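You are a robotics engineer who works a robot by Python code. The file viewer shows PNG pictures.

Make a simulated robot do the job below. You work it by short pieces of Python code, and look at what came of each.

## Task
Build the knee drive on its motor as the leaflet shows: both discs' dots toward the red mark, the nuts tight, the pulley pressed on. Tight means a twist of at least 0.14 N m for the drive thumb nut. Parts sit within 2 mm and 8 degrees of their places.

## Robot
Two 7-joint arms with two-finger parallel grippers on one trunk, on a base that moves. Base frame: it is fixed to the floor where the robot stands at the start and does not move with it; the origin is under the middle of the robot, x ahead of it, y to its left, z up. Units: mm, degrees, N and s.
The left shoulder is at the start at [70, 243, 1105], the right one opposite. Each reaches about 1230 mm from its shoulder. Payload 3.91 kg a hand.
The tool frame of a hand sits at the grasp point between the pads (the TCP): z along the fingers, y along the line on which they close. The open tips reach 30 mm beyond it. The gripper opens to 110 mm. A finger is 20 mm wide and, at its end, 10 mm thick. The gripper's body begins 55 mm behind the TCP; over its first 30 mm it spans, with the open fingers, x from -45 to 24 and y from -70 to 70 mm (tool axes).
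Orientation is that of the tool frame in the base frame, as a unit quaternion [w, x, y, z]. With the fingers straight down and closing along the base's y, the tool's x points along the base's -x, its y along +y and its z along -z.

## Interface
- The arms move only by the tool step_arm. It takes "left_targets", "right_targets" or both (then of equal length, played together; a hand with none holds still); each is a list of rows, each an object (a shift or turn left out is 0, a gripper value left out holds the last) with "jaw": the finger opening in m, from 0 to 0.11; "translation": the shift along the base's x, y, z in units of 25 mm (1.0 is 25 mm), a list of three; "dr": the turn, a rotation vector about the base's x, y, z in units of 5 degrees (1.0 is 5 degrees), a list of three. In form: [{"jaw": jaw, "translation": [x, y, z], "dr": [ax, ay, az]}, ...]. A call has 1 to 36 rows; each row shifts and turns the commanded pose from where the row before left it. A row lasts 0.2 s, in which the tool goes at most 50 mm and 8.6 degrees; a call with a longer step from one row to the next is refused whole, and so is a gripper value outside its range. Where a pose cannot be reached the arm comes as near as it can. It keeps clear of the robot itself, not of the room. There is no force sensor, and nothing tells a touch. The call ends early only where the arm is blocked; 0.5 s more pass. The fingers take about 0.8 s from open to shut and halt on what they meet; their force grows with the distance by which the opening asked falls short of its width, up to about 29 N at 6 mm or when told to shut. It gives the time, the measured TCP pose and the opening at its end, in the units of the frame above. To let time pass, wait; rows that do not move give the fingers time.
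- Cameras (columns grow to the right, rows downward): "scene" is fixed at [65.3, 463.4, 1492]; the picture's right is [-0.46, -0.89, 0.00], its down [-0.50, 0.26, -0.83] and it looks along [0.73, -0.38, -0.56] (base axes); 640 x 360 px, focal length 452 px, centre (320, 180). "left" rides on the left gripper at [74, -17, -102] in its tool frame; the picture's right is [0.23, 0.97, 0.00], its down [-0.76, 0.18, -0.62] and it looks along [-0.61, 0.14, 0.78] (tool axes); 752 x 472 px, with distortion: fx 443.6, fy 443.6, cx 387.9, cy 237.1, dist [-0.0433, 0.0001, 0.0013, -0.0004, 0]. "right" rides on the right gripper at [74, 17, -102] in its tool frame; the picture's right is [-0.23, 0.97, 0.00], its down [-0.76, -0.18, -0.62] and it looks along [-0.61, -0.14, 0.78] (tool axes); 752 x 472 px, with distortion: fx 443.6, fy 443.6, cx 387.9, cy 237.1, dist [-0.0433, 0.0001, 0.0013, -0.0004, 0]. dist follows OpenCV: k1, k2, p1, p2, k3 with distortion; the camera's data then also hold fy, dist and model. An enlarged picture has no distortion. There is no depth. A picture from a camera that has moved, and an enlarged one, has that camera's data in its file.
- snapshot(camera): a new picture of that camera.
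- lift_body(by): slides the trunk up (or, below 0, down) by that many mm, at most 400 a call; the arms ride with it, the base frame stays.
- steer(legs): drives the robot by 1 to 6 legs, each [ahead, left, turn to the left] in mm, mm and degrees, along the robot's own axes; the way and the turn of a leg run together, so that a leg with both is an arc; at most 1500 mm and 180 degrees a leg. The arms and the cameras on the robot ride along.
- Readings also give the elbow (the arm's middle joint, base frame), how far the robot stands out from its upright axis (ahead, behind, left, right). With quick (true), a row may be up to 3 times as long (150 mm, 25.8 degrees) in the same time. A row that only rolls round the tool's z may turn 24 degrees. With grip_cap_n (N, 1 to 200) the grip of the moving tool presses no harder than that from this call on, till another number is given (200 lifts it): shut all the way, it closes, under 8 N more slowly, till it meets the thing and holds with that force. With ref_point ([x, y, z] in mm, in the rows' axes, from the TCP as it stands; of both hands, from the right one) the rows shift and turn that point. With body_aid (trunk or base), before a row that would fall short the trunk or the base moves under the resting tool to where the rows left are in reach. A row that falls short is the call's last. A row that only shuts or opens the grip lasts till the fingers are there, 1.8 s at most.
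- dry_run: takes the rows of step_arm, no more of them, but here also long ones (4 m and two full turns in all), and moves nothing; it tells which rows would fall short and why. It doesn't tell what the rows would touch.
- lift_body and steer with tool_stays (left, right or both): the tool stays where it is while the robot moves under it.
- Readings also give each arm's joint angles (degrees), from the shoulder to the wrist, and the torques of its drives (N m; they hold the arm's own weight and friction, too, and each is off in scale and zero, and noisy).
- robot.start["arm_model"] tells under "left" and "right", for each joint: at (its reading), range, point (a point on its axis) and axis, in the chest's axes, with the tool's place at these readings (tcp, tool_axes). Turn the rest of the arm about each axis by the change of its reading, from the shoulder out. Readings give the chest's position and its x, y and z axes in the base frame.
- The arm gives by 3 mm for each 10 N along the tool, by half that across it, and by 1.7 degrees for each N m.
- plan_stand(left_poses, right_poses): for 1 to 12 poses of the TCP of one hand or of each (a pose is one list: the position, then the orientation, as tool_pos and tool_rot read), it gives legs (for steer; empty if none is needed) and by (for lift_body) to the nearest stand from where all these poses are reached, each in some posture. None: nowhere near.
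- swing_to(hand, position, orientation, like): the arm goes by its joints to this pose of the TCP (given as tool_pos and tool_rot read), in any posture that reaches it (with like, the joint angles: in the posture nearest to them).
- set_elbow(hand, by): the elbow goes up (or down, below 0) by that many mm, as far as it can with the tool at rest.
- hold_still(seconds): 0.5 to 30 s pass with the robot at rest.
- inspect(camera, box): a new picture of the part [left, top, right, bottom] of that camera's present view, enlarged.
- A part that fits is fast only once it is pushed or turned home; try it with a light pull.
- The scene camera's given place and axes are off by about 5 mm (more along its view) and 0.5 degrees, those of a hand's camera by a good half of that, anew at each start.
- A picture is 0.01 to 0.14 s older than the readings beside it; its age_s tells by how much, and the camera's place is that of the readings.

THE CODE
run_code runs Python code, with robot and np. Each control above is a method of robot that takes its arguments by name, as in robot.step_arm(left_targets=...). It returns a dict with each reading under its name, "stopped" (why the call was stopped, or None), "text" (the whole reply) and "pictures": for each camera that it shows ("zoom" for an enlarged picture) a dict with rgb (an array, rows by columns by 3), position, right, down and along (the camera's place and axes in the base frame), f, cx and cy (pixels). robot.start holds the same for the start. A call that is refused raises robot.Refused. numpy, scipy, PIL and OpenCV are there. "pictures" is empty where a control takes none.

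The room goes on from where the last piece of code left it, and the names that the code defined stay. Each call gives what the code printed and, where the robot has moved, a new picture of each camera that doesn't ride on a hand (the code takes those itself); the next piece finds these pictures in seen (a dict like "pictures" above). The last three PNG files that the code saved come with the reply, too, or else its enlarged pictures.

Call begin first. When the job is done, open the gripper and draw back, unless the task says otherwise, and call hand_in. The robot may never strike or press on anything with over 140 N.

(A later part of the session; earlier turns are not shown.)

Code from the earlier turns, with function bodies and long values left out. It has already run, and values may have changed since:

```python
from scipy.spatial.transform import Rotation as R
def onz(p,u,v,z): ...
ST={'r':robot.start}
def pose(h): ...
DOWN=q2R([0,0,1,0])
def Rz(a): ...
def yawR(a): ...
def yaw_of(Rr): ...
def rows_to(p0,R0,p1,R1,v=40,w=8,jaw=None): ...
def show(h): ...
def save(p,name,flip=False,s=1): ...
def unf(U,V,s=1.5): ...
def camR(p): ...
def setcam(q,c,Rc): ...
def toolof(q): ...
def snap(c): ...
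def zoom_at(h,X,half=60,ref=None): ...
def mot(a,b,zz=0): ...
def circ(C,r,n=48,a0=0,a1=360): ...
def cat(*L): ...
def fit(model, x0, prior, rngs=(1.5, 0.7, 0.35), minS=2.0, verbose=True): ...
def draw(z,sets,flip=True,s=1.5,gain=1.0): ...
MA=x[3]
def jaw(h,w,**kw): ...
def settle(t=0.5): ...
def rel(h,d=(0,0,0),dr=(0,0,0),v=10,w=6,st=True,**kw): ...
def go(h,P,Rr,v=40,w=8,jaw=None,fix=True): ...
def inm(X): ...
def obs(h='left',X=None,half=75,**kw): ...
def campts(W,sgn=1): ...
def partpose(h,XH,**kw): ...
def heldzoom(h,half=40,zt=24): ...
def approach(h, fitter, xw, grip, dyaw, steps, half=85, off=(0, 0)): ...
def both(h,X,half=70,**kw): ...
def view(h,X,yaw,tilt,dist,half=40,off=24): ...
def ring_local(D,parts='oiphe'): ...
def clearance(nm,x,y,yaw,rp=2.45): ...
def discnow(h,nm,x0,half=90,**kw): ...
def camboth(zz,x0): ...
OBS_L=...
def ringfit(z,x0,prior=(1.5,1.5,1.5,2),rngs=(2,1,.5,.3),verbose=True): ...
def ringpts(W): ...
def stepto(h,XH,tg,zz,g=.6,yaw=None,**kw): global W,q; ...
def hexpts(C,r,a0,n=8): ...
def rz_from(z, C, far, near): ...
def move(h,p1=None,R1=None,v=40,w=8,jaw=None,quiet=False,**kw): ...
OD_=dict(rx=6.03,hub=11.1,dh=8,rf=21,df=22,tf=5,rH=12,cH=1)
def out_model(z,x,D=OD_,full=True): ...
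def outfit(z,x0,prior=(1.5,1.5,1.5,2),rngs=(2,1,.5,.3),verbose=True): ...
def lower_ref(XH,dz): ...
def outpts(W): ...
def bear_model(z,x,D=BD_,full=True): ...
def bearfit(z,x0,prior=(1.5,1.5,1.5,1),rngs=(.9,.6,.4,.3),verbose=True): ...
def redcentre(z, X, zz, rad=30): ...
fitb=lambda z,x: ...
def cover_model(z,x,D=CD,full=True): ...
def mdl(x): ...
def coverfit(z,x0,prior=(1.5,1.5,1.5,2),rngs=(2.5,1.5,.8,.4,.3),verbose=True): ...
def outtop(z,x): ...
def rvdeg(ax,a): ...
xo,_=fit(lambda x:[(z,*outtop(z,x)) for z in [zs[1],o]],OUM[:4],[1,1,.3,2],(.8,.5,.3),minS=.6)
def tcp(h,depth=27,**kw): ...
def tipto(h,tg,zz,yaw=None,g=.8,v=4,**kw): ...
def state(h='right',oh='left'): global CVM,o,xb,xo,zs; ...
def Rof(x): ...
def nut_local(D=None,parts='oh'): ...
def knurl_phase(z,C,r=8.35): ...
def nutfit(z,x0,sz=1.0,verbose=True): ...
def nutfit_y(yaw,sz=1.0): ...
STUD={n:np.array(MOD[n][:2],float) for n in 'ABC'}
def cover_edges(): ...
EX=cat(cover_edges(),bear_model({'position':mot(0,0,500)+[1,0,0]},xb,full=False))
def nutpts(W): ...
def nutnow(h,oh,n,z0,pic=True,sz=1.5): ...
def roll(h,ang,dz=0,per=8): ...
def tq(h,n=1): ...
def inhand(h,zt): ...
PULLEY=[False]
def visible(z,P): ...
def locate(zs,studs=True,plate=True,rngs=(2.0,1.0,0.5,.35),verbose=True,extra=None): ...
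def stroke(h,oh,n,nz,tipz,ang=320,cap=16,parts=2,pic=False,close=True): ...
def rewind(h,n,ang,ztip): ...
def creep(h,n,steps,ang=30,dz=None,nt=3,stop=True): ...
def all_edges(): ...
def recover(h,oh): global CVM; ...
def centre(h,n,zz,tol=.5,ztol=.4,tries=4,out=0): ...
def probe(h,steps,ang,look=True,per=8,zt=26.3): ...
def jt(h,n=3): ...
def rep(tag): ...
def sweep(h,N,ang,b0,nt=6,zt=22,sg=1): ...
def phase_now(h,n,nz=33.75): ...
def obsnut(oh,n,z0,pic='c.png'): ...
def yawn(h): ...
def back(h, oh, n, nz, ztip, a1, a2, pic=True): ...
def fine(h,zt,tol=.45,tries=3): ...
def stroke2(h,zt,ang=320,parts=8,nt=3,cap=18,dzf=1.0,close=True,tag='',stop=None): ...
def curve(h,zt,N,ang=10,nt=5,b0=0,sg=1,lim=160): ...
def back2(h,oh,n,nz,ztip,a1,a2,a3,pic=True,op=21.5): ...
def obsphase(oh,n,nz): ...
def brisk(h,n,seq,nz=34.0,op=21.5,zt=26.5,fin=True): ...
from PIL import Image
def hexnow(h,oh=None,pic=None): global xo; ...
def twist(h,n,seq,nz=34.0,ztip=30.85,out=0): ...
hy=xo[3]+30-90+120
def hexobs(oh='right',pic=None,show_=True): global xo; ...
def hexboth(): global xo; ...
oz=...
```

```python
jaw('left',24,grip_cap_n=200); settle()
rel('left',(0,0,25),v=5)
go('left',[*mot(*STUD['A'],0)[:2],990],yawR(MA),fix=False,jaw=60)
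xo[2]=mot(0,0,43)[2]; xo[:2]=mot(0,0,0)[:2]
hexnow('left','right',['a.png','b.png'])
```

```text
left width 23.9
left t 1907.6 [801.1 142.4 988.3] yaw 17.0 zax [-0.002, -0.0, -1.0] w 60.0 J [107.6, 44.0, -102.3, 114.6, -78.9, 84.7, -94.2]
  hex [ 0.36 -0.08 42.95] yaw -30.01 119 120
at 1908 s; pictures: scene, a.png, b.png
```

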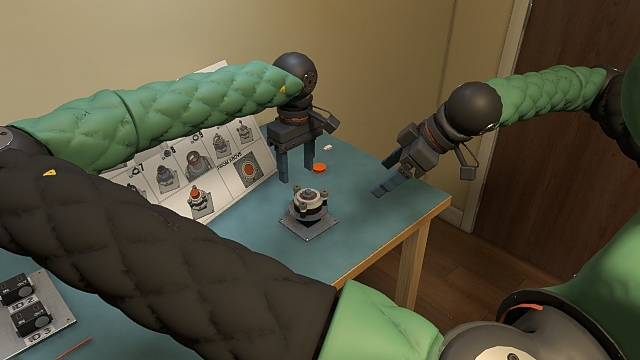

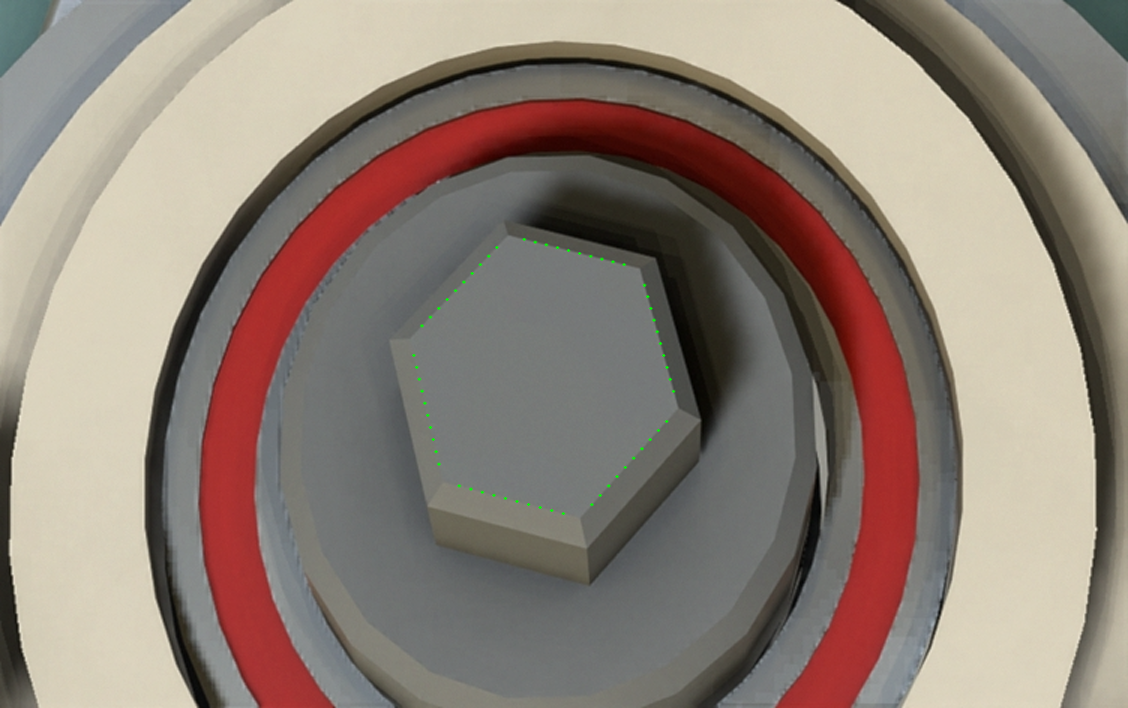

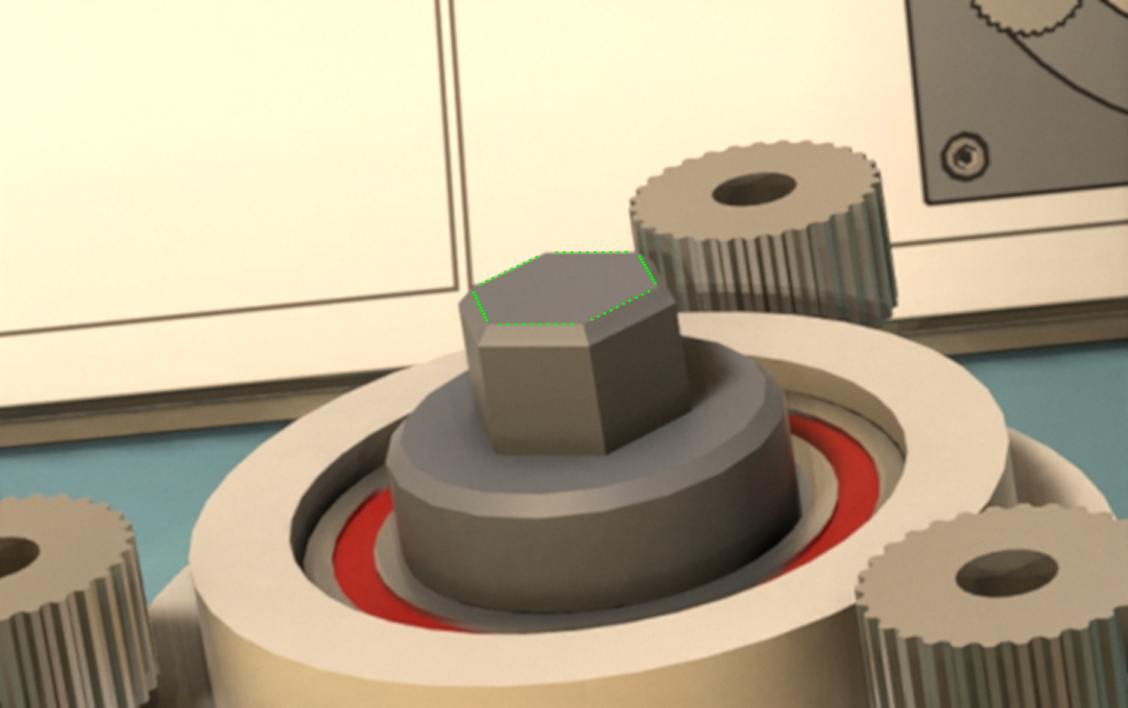

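```python
go('left',[720,220,1050],yawR(-10),fix=False,jaw=90)
go('right',[720,20,1040],yawR(20),fix=False,jaw=70)
go('right',[940,14,985],yawR(0),fix=False)
PU=np.array([942,14,862.])
pp1=snap('right'); zp1=zoom_at('right',PU,60,pp1); save(draw(zp1,[circ(PU,17.5,40)[0]]),'a.png'); save(pp1['rgb'],'b.png')
go('left',*OBS_L,fix=False)
pp2,zp2=view('right',PU,20,45,150,half=60); save(draw(zp2,[circ(PU,17.5,40)[0]]),'c.png')
```

```text
left t 1909.5 [ 720.1  217.9 1049.7] yaw -10.4 zax [0.006, -0.005, -1.0] w 90.1 J [111.8, 55.6, -98.0, 124.7, -74.8, 91.0, -122.1]
right t 1911.6 [ 718.3   20.1 1036.9] yaw 20.3 zax [0.007, -0.003, -1.0] w 70.0 J [92.9, 28.7, -77.9, 117.6, -82.3, 100.7, -110.4]
right t 1913.8 [941.4  13.9 985.6] yaw -0.1 zax [0.0, 0.0, -1.0] w 70.0 J [90.6, 23.3, -82.1, 88.5, -90.1, 97.8, -114.6]
left t 1916.2 [ 654.7  261.6 1044.3] yaw -52.5 zax [0.365, -0.476, -0.8] w 90.1 J [109.0, 79.5, -94.5, 140.5, -83.6, 59.7, -169.6]
right t 1918.6 [973.3  21.  878.4] yaw 20.2 zax [-0.665, -0.246, -0.705] w 70.0 J [96.4, 3.5, -117.0, 51.7, -49.9, 115.0, -155.4]
at 1919 s; pictures: scene, a.png, b.png, c.png
```

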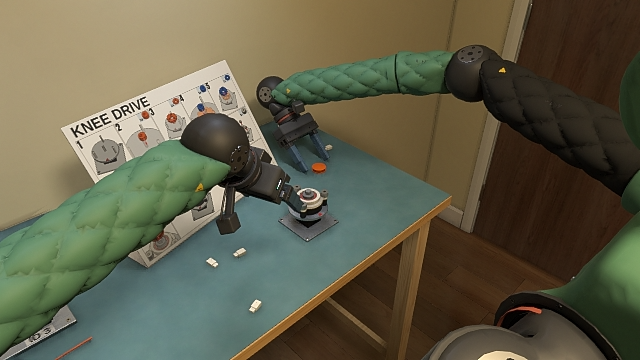

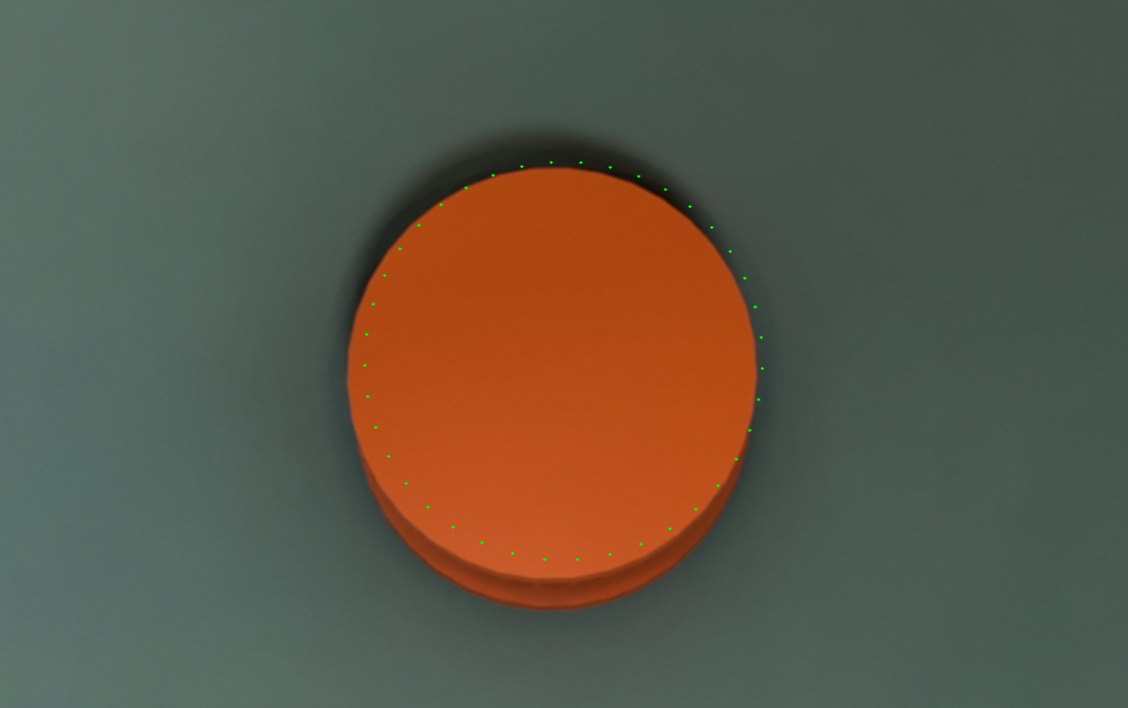

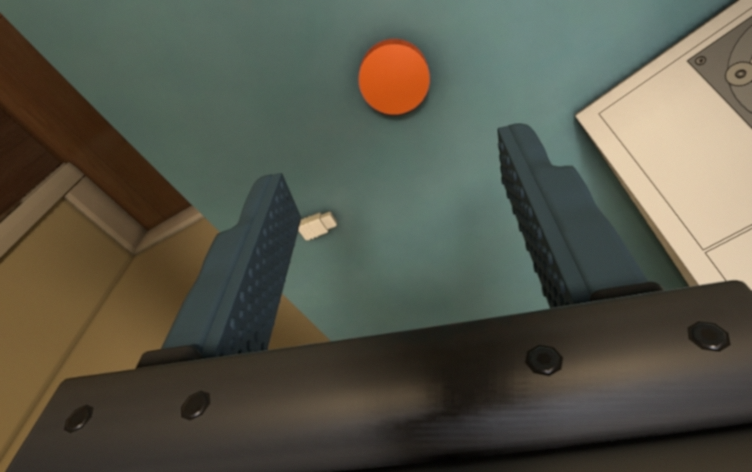

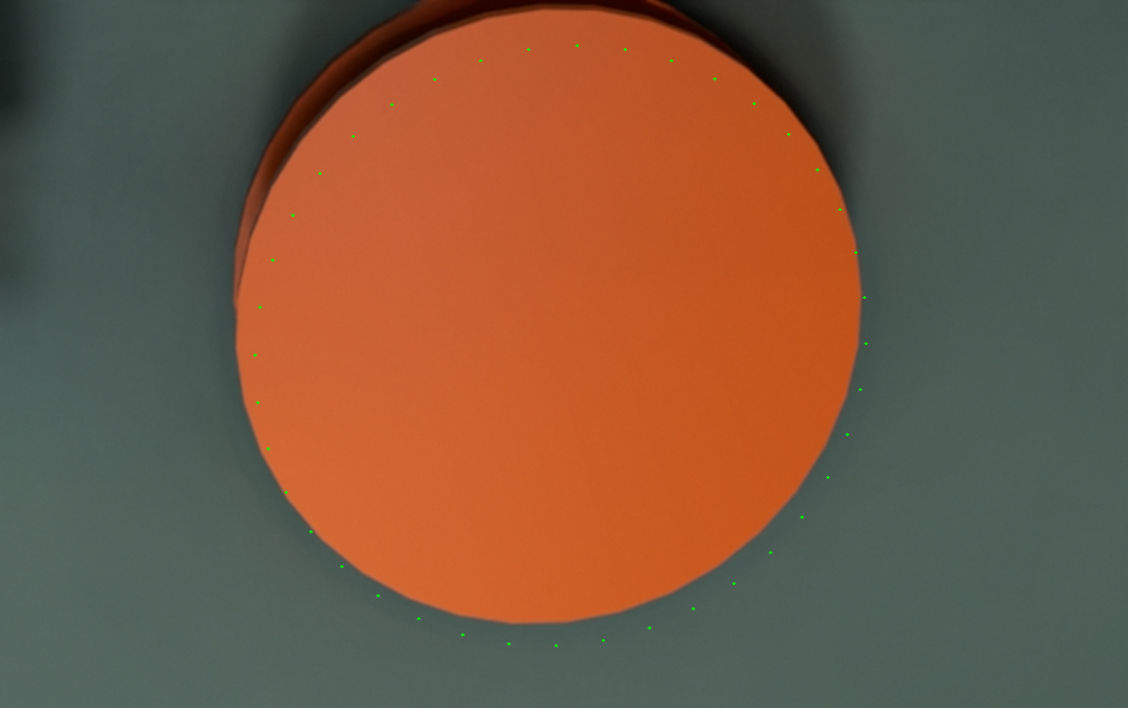

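```python
print(ST['r']['right_joint torques'])
go('right',[940,14,985],yawR(0),fix=False)
pp3=snap('right'); zp3=zoom_at('right',PU,60,pp3)
b=None
x,i=fit(lambda x:[(z,*circ(x[:3],x[3],60)) for z in [zp1,zp2,zp3]],[941,15,862.5,18],[2,2,2,1],(2.5,1.5,.7,.4),minS=2)
PUP=x.copy(); print(x)
save(draw(zp3,[circ(x[:3],x[3],60)[0]]),'a.png'); save(draw(zp2,[circ(x[:3],x[3],60)[0]]),'c.png'); save(pp3['rgb'],'b.png')
```

```text
[56.97, 2.58, 13.29, -10.55, -0.74, -0.6, -0.39]
right t 1920.9 [941.3  15.  982.9] yaw -0.1 zax [0.0, 0.004, -1.0] w 70.0 J [114.5, 19.4, -116.9, 88.3, -65.7, 73.2, -119.8]
fit [942.96  15.   860.13  18.08] inl 83/150/180 med 0.084
[942.96  15.   860.13  18.08]
at 1921 s; pictures: scene, a.png, c.png, b.png
```

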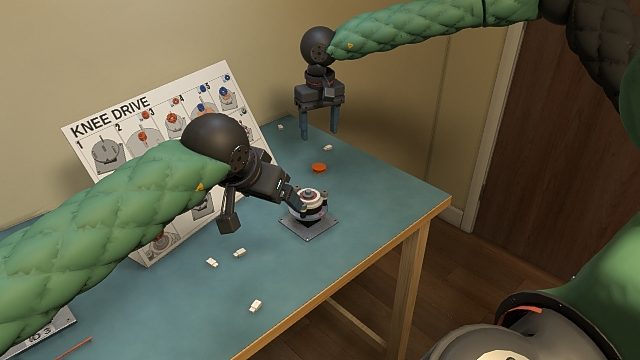

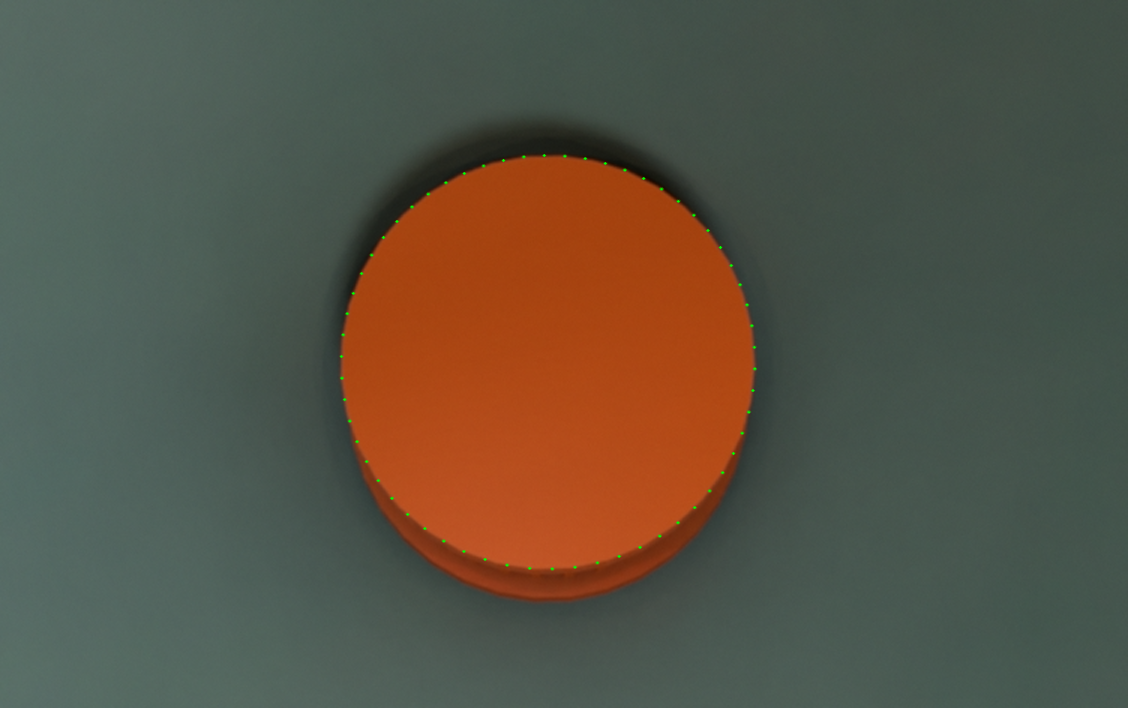

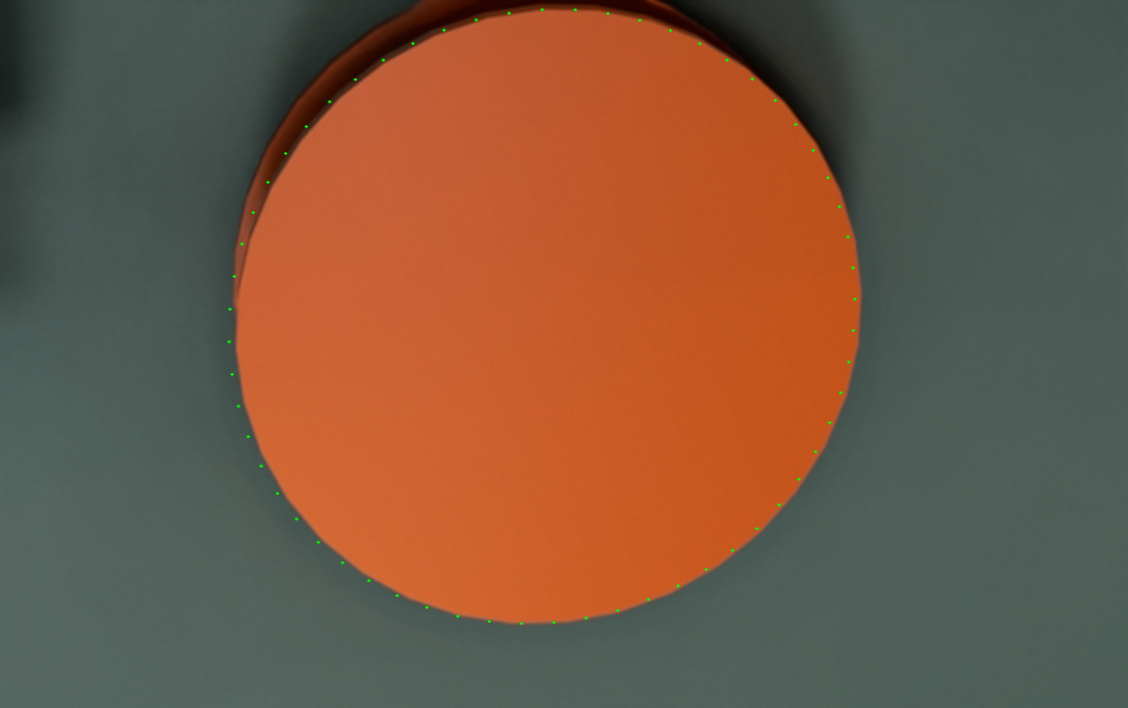

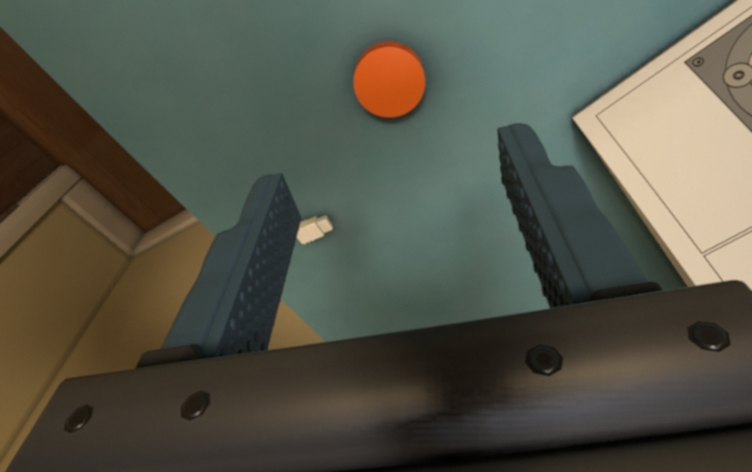

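```python
p=snap('left'); z=zoom_at('left',np.array([943,15,856.]),35,p); save(draw(z,[circ(PUP[:3],18,40)[0],circ([*PUP[:2],850.7],18,40)[0]],gain=1.4),'a.png'); save(p['rgb'],'b.png')
r=robot.inspect(camera='scene',box=[120,190,200,270]); print(list(r['pictures'])); Image.fromarray(np.asarray(r['pictures']['zoom']['rgb']).astype(np.uint8)).save('c.png')
```

```text
['zoom']
at 1921 s; pictures: a.png, b.png, c.png
```

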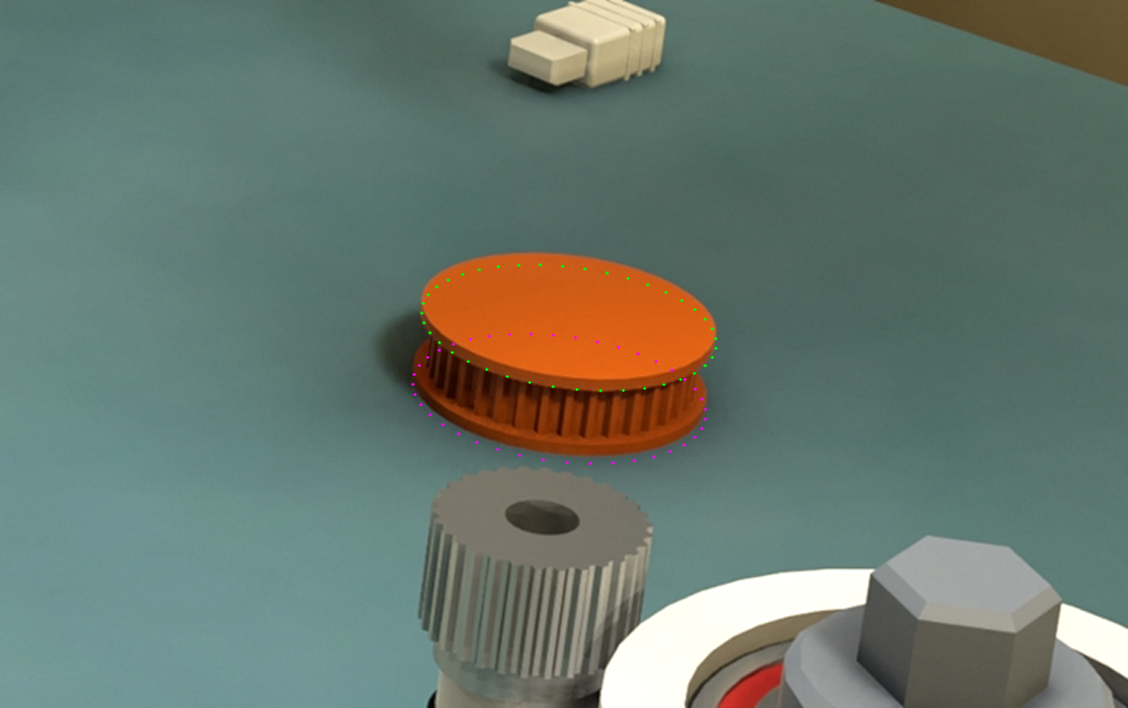

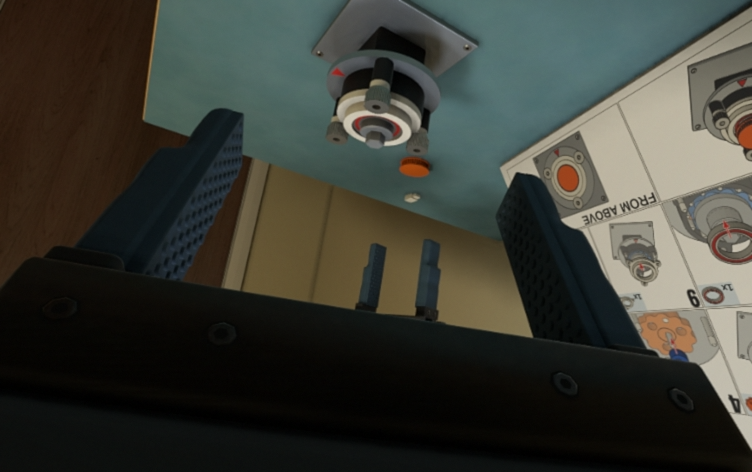

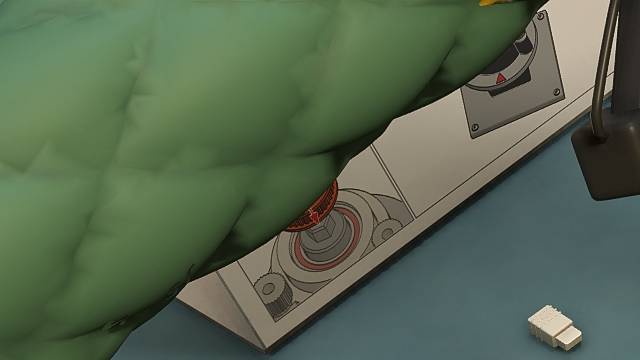

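```python
RP=17.96
def pulfit(z,x0,sz=1.5,rngs=(2,1,.5,.3),verbose=False):
    x,i=fit(lambda x:[(z,*circ(x[:3],RP,72))],x0[:3],[2,2,sz],rngs,minS=1.5,verbose=verbose); ST['pq']=(i['inl'],i['n']); return np.array([*x,x0[3] if len(x0)>3 else 0])
jaw('right',56)
xp=np.array([*PUP[:2],860.7,0.])
xp,z=approach('right',pulfit,xp,20.8,0,[60,30,14,None],half=70)
print(xp,ST['pq']); save(draw(z,[circ(xp[:3],RP,72)[0]]),'a.png'); show('right')
```

```text
right width 56.2
  in tool [ -1.17  -1.   121.12] yaw 0.26893982625213286
  in tool [-0.66  0.65 81.86] yaw -0.02653545791396695
  in tool [ 0.61  0.37 50.72] yaw -0.1094926799072989
  in tool [-0.69 -0.   34.32] yaw -0.08759259312063038
[942.31  14.71 860.99   0.  ] (72, 72)
right t 1926.9 [941.9  14.9 895.6] yaw 0.1 zax [-0.006, -0.0, -1.0] w 56.2 J [109.3, 18.6, -119.1, 88.5, -69.9, 68.7, -118.7]
at 1927 s; pictures: scene, a.png
```

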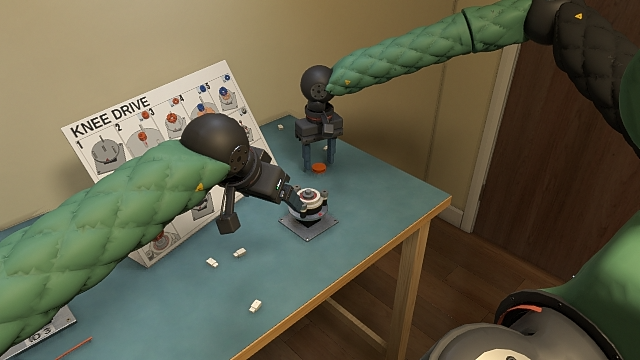

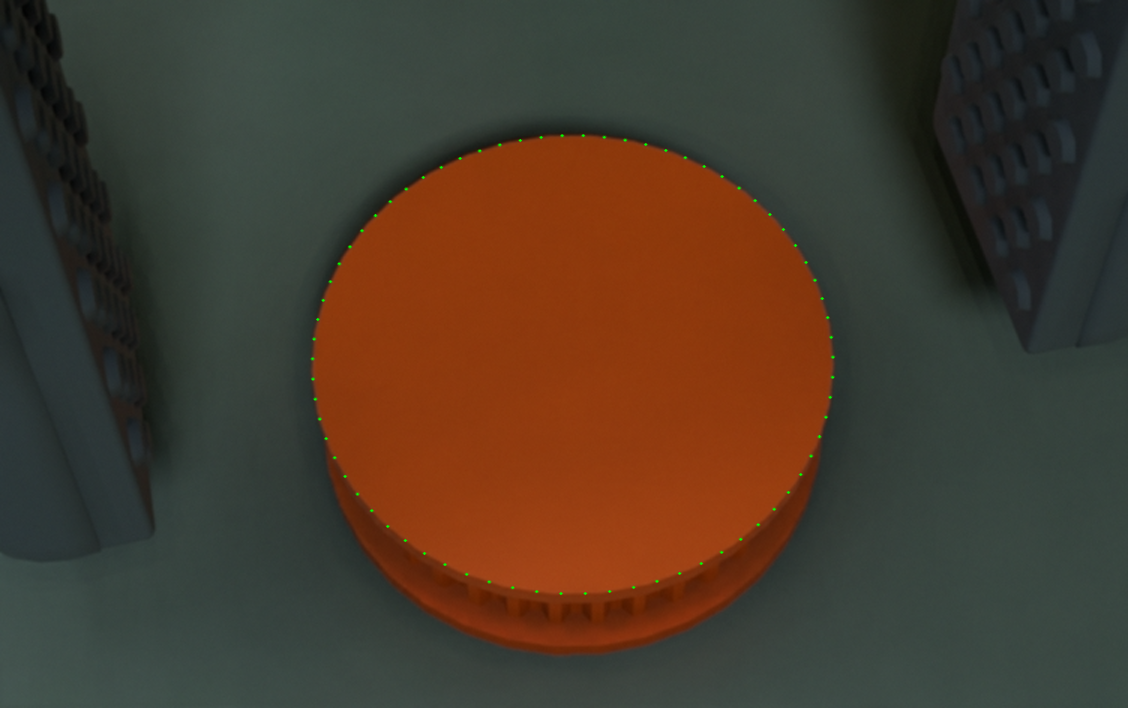

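```python
xp,z=approach('right',pulfit,xp,20.7,0,[5,1.2,0,None],half=70)
P,Rr=toolof(z); e=Rr.inv().apply(xp[:3]-P); assert np.linalg.norm(e-[0,0,20.7])<1.5,e
p=snap('left'); z2=zoom_at('left',np.array([943,15,858.]),40,p); save(draw(z2,[],gain=1.5),'b.png')
jaw('right',0,grip_cap_n=20); settle()
rel('right',(0,0,20),v=5)
zc=heldzoom('right',70,21); xh=pulfit(zc,[0,0,-20.7],verbose=True); save(draw(zc,[circ(xh[:3],RP,72)[0]],gain=1.3),'a.png')
p=snap('left'); z2=zoom_at('left',np.array([943,15,878.]),40,p); save(draw(z2,[],gain=1.5),'c.png')
```

```text
in tool [-0.68  0.01 34.32] yaw -0.08759259312063038
  in tool [ 0.78 -0.23 26.34] yaw 0.4285473180465777
  in tool [-0.98 -0.25 21.82] yaw -0.10545088462115472
  in tool [ 0.68  0.88 20.72] yaw -0.10257232338782707
right width 34.2
fit [ -1.85   0.61 -18.17] inl 52/66/72 med 0.060
at 1934 s; pictures: scene, b.png, a.png, c.png
```

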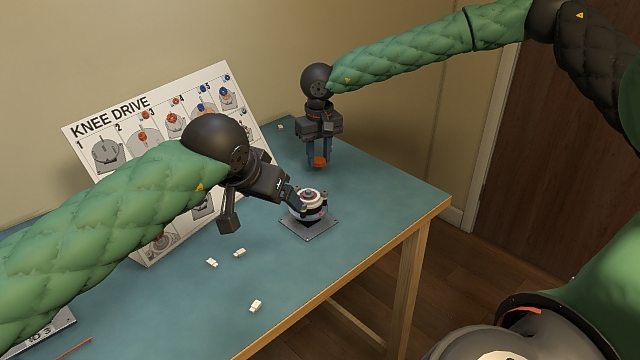

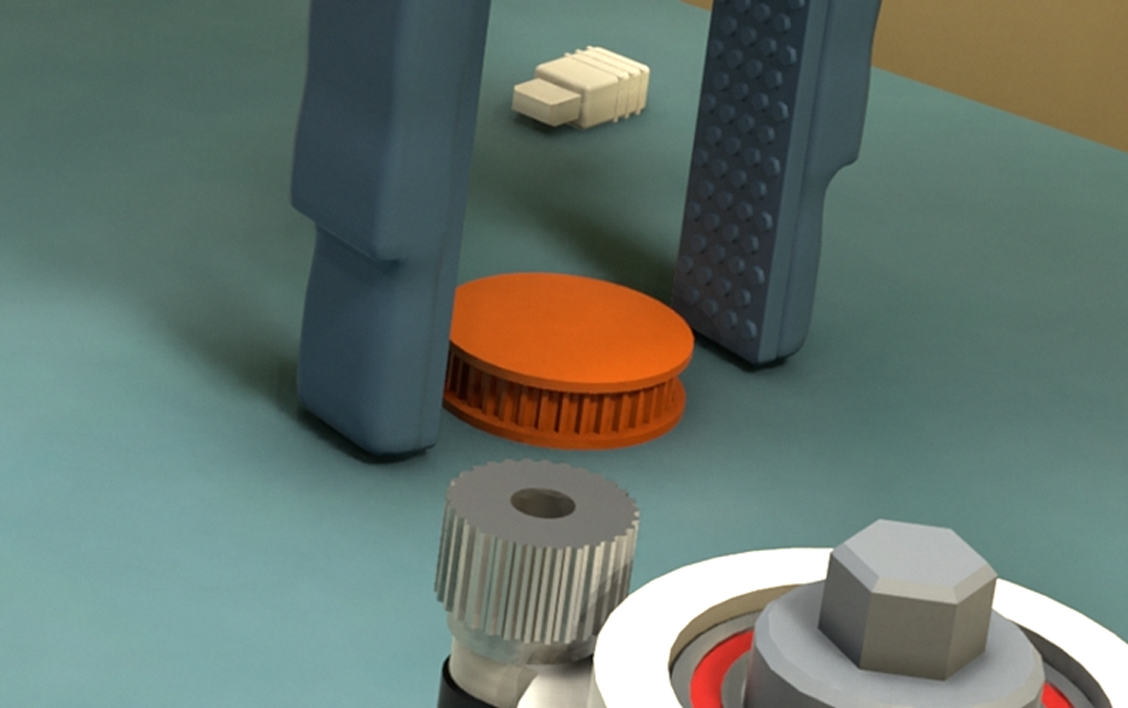

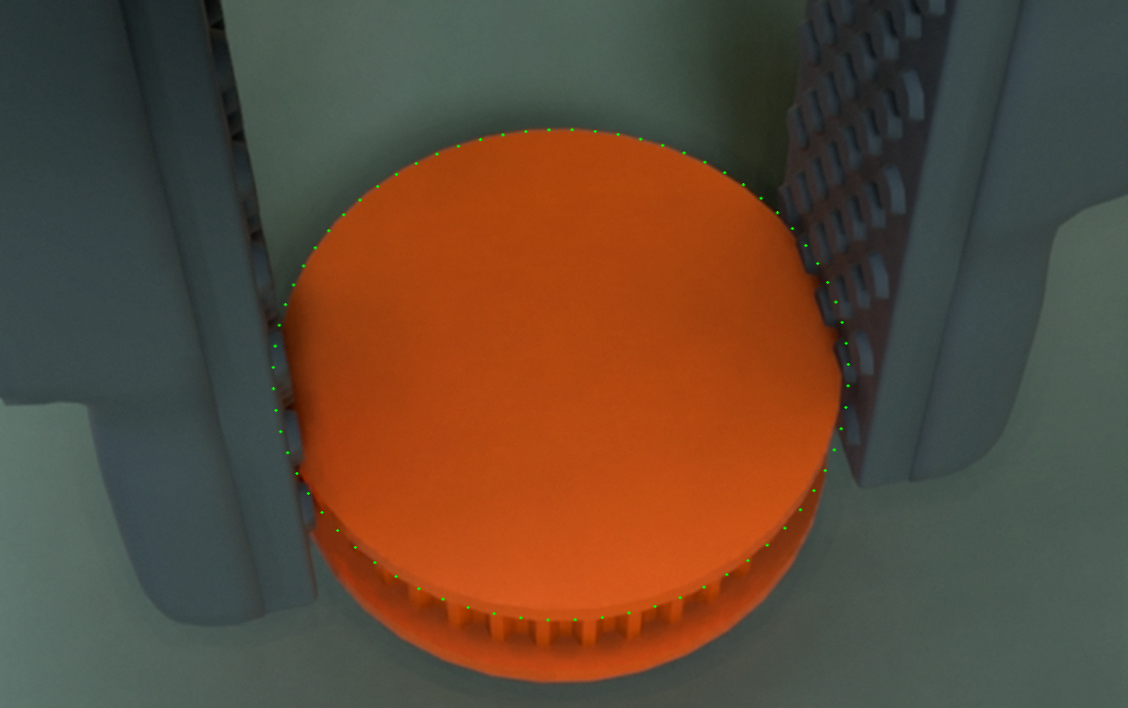

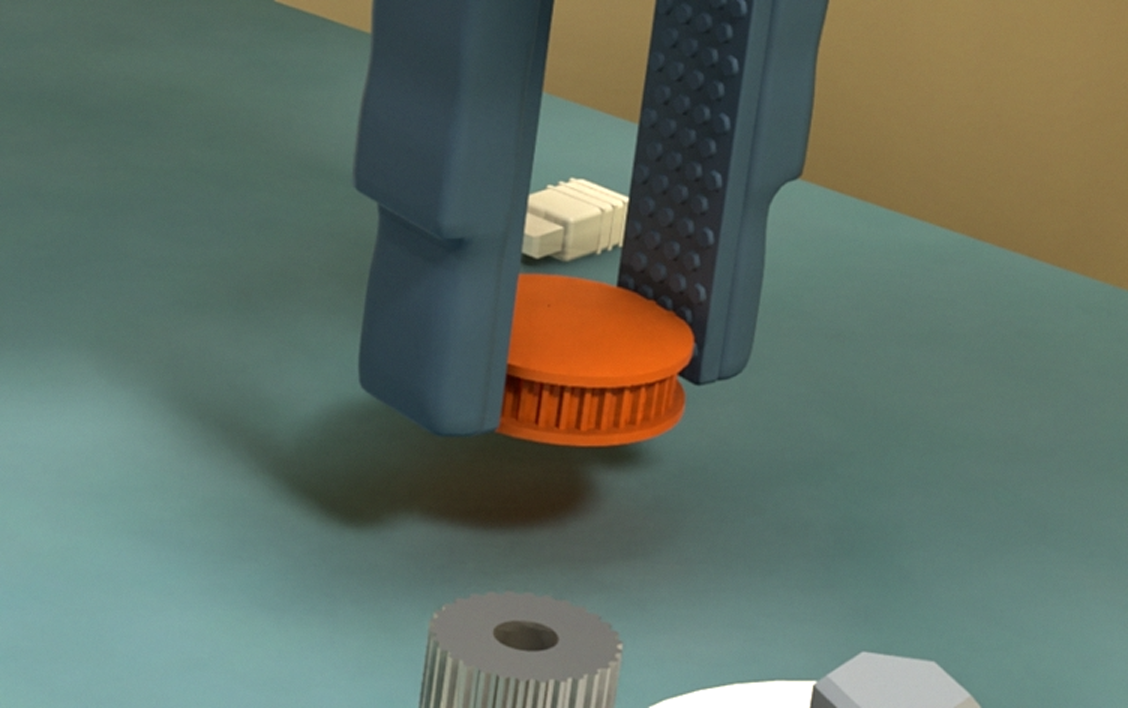

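```python
rel('right',(0,0,100),v=20)
go('right',[850,0,1020],yawR(0),fix=False)
p=snap('left'); print(p['position'],p['along'])
Rt=Rz(15)*R.from_euler('x',75,degrees=True)*yawR(0); print(Rt.apply([0,0,1]))
p0,R0=pose('right')
print(robot.dry_run(right_targets=rows_to(p0,R0,np.array([820,10,1010.]),Rt,40,6))['text'])
print(ST['r']['right_elbow'])
```

```text
right t 1937.9 [ 850.9    1.2 1018.6] yaw 0.1 zax [-0.002, -0.002, -1.0] w 34.2 J [119.7, 24.4, -116.0, 101.9, -65.6, 73.3, -112.4]
[ 570.26  351.02 1081.29] [ 0.69 -0.67 -0.25]
[-0.25  0.93 -0.26]
every row is in reach
[626.3, -433.4, 1340.7]
at 1938 s; pictures: scene
```

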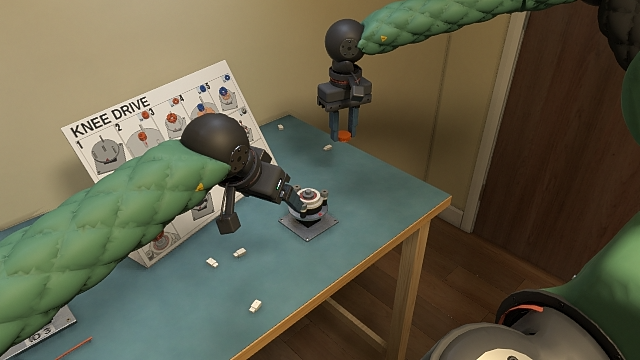

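```python
sc=seen['scene']
def sray(u,v):
    d=np.array(sc['along'])+(u-sc['cx'])/sc['f']*np.array(sc['right'])+(v-sc['cy'])/sc['f']*np.array(sc['down']); return np.array(sc['position']),d
for nm,(u,v,zz) in {'table far right':(291,115,850.7),'table near right':(451,197,850.7),'skirting':(445,222,0),'door foot':(470,232,0),'door foot2':(560,275,0)}.items():
    o_,d=sray(u,v); print(nm,o_+d*(zz-o_[2])/d[2])
```

```text
table far right [1276.07  -58.88  850.7 ]
table near right [ 696.07 -215.87  850.7 ]
skirting [1377.57 -942.92    0.  ]
door foot [ 1258.28 -1002.27     0.  ]
door foot2 [  848.99 -1154.13     0.  ]
at 1938 s; pictures: none, as the robot has not moved
```

```python
go('right',[825,20,1010],Rt,fix=False,w=6)
P,Rr=pose('right'); Xb=P+Rr.apply([0,0,30.5])
pl=snap('left'); zl=zoom_at('left',Xb,32,pl); save(draw(zl,[],gain=1.5),'a.png'); save(pl['rgb'],'b.png')
zc=heldzoom('right',70,21); save(draw(zc,[],gain=1.3),'c.png')
```

```text
right t 1941.5 [ 824.5   17.7 1010.7] yaw 15.2 zax [-0.247, 0.933, -0.26] w 34.2 J [80.3, 42.8, -81.2, 105.4, -31.5, 46.6, -159.8]
at 1941 s; pictures: scene, a.png, b.png, c.png
```

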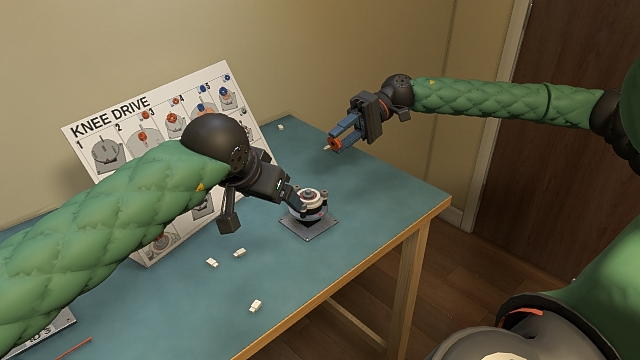

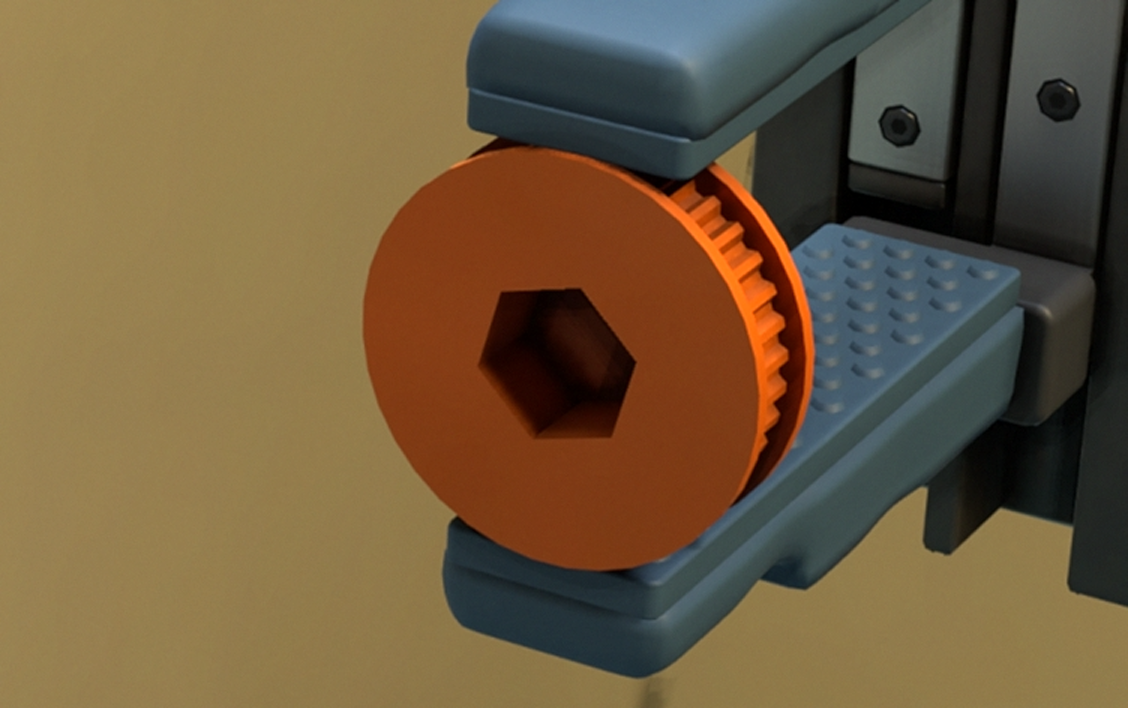

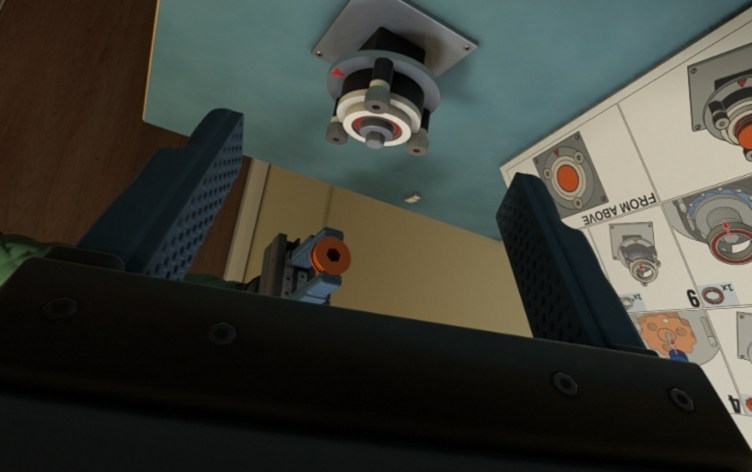

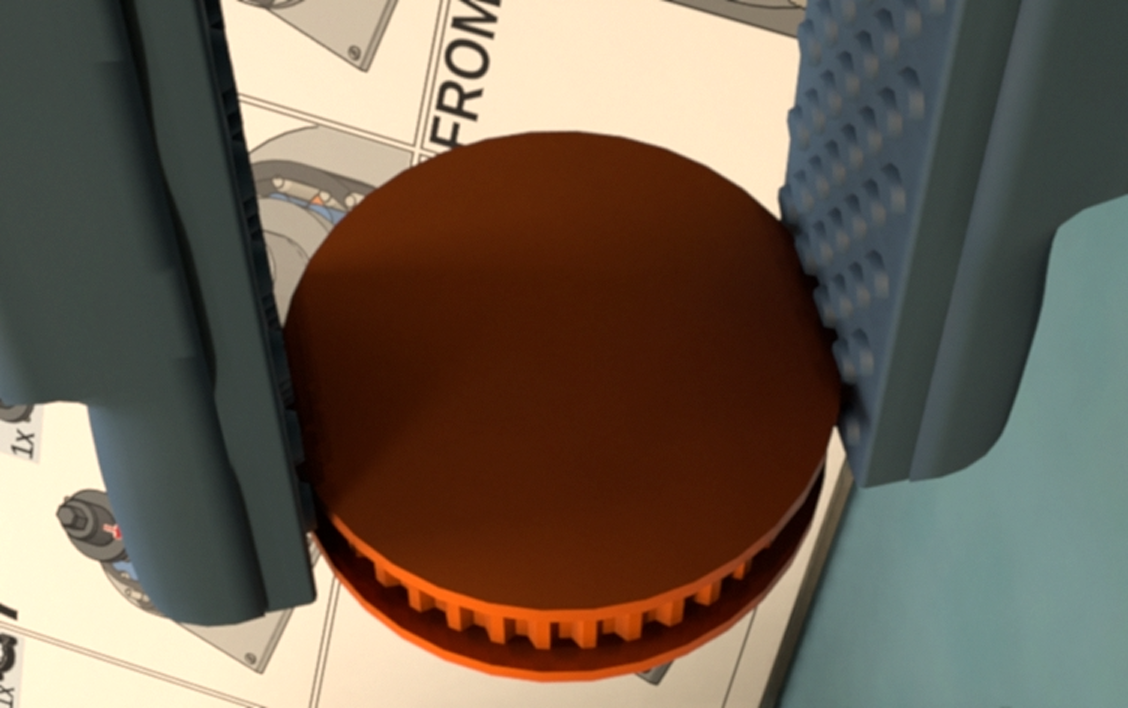

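```python
pr=snap('right'); P,Rr=toolof(pr)
T_=DOWN*Rr.inv()
ql=dict(zl); setcam(ql,T_.apply(np.asarray(zl['position'])-P),T_*camR(zl))
Vv=np.array([onz(ql,*unf(*uv),-30.7) for uv in [(500,291),(581,288),(636,362),(612,437),(534,437),(478,363)]]); c_=Vv.mean(0)
print('centre',c_,'r',np.linalg.norm(Vv-c_,axis=1),'ang',np.degrees(np.arctan2(*(Vv-c_)[:,1::-1].T))%60)
a0=np.mean(np.degrees(np.arctan2(*(Vv-c_)[:,1::-1].T))%60)
def mdl_(x):
    Rq=R.from_rotvec(np.radians([x[5],x[6],0])); Pp,Nn=cat(hexpts([0,0,0],x[4],x[3],14),circ([0,0,0],RP,72)); return [(ql,Rq.apply(Pp)+x[:3],Rq.apply(Nn))]
xs,i=fit(mdl_,[*c_,a0,7.2,0,0],[2,2,3,3,.5,1.5,1.5],(.8,.5,.3),minS=1); print(xs)
save(draw(ql,[mdl_(xs)[0][1]],gain=1.5),'a.png')
def pulmodel(z,x,H=10.0):
    Rq=R.from_rotvec(np.radians([x[4],x[5],0])); cl=z['position']-x[:3]; a=np.degrees(np.arctan2(cl[1],cl[0]))
    Pp,Nn=cat(circ([0,0,0],RP,72),circ([0,0,-H],RP,30,a-55,a+55)); return Rq.apply(Pp)+x[:3],Rq.apply(Nn)
XH,i=fit(lambda x:[(zc,*pulmodel(zc,x))],[-.6,0,-20.7,0,0,0],[1,.3,1,.01,1,1],(.8,.5,.3),minS=1); print(XH)
save(draw(zc,[pulmodel(zc,XH)[0]],gain=1.4),'c.png')
```

```text
centre [  1.39   0.55 -30.7 ] r [7.45 7.37 7.32 7.49 7.3  7.35] ang [42.93 44.07 44.59 44.17 43.02 45.59]
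fit [  0.56   1.39 -32.49  43.67   7.37   0.33  -0.35] inl 150/153/156 med 0.011
[  0.56   1.39 -32.49  43.67   7.37   0.33  -0.35]
fit [ -0.05   0.26 -20.64   0.     0.47  -0.08] inl 90/98/102 med 0.019
[ -0.05   0.26 -20.64   0.     0.47  -0.08]
at 1941 s; pictures: a.png, c.png
```

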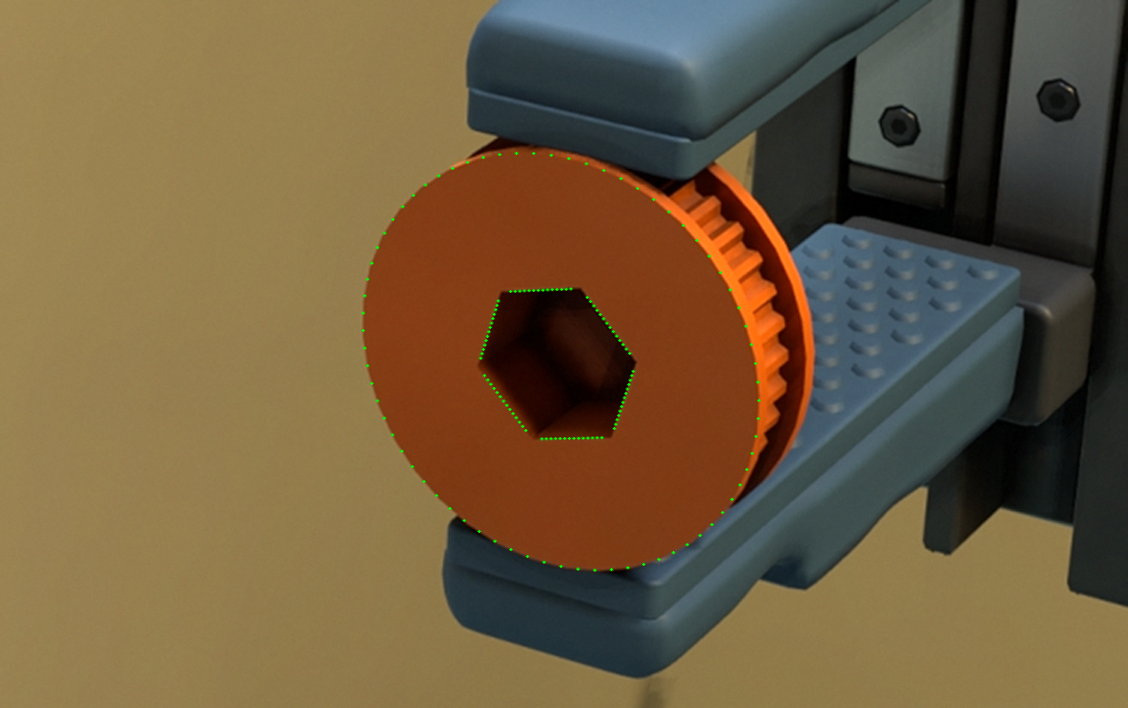

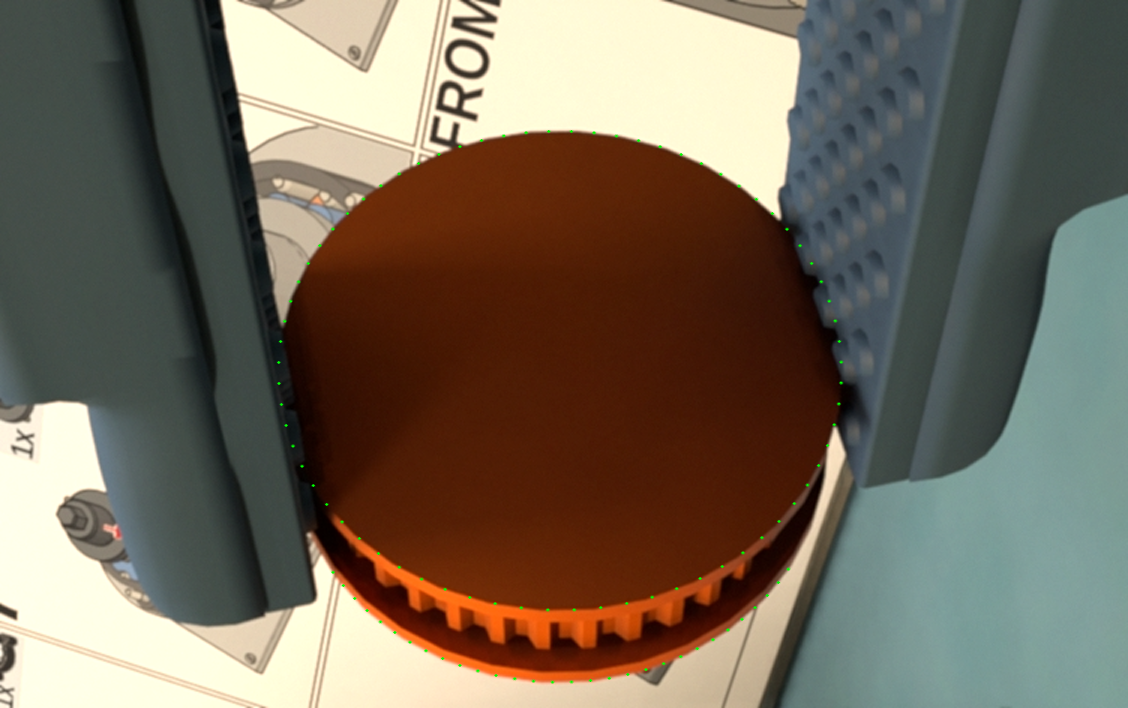

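```python
XH[3]=43.7-60+60   # socket corner angle in the hand
go('right',[830,10,1020],yawR(0),fix=False,w=6)
yawP=MA-30-43.7
PULLEY[0]=False
hexnow('left',None,['a.png'])
go('right',[*xo[:2],894.58+75+20.6],yawR(yawP),fix=False)
PULLEY[0]=75
zc=heldzoom('right',70,21); x2,i=fit(lambda x:[(zc,*pulmodel(zc,x))],[*XH[:3],0,*XH[4:]],[1,.3,1,.01,1,1],(.6,.4,.3),minS=1)
W,q=partpose('right',XH,extra=EX); print(inm(W),W[3]-MA,W[4:],ST['q'])
save(draw(q,[pulmodel(q,W)[0]],gain=1.3),'b.png')
o=obs('left',X=mot(0,0,35),half=70,extra=EX); save(draw(o,[circ(W[:3],RP,60)[0],circ(W[:3]-[0,0,10],RP,60)[0],hexpts(xo[:3],OD_['rx'],xo[3],10)[0]],gain=1.2),'c.png')
```

```text
right t 1945.0 [ 829.1   10.4 1018.4] yaw -0.3 zax [-0.002, -0.004, -1.0] w 34.2 J [120.6, 24.2, -115.5, 104.3, -65.4, 72.9, -109.6]
  hex [ 0.28 -0.13 43.03] yaw -30.16 60 60
right t 1947.6 [766.5 131.9 990.9] yaw -56.4 zax [-0.001, 0.003, -1.0] w 34.2 J [126.2, 10.1, -120.9, 105.1, -57.8, 61.7, -46.7]
fit [ -0.22   0.29 -20.51   0.     0.45  -0.06] inl 89/98/102 med 0.019
[ 1.31 -0.68 75.76] -29.68986597173796 [ 0.25 -0.17] (149, 196)
   locate [ 0.27  0.39 -1.12  0.06  0.06  0.03] 113 185
at 1948 s; pictures: scene, a.png, b.png, c.png
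```

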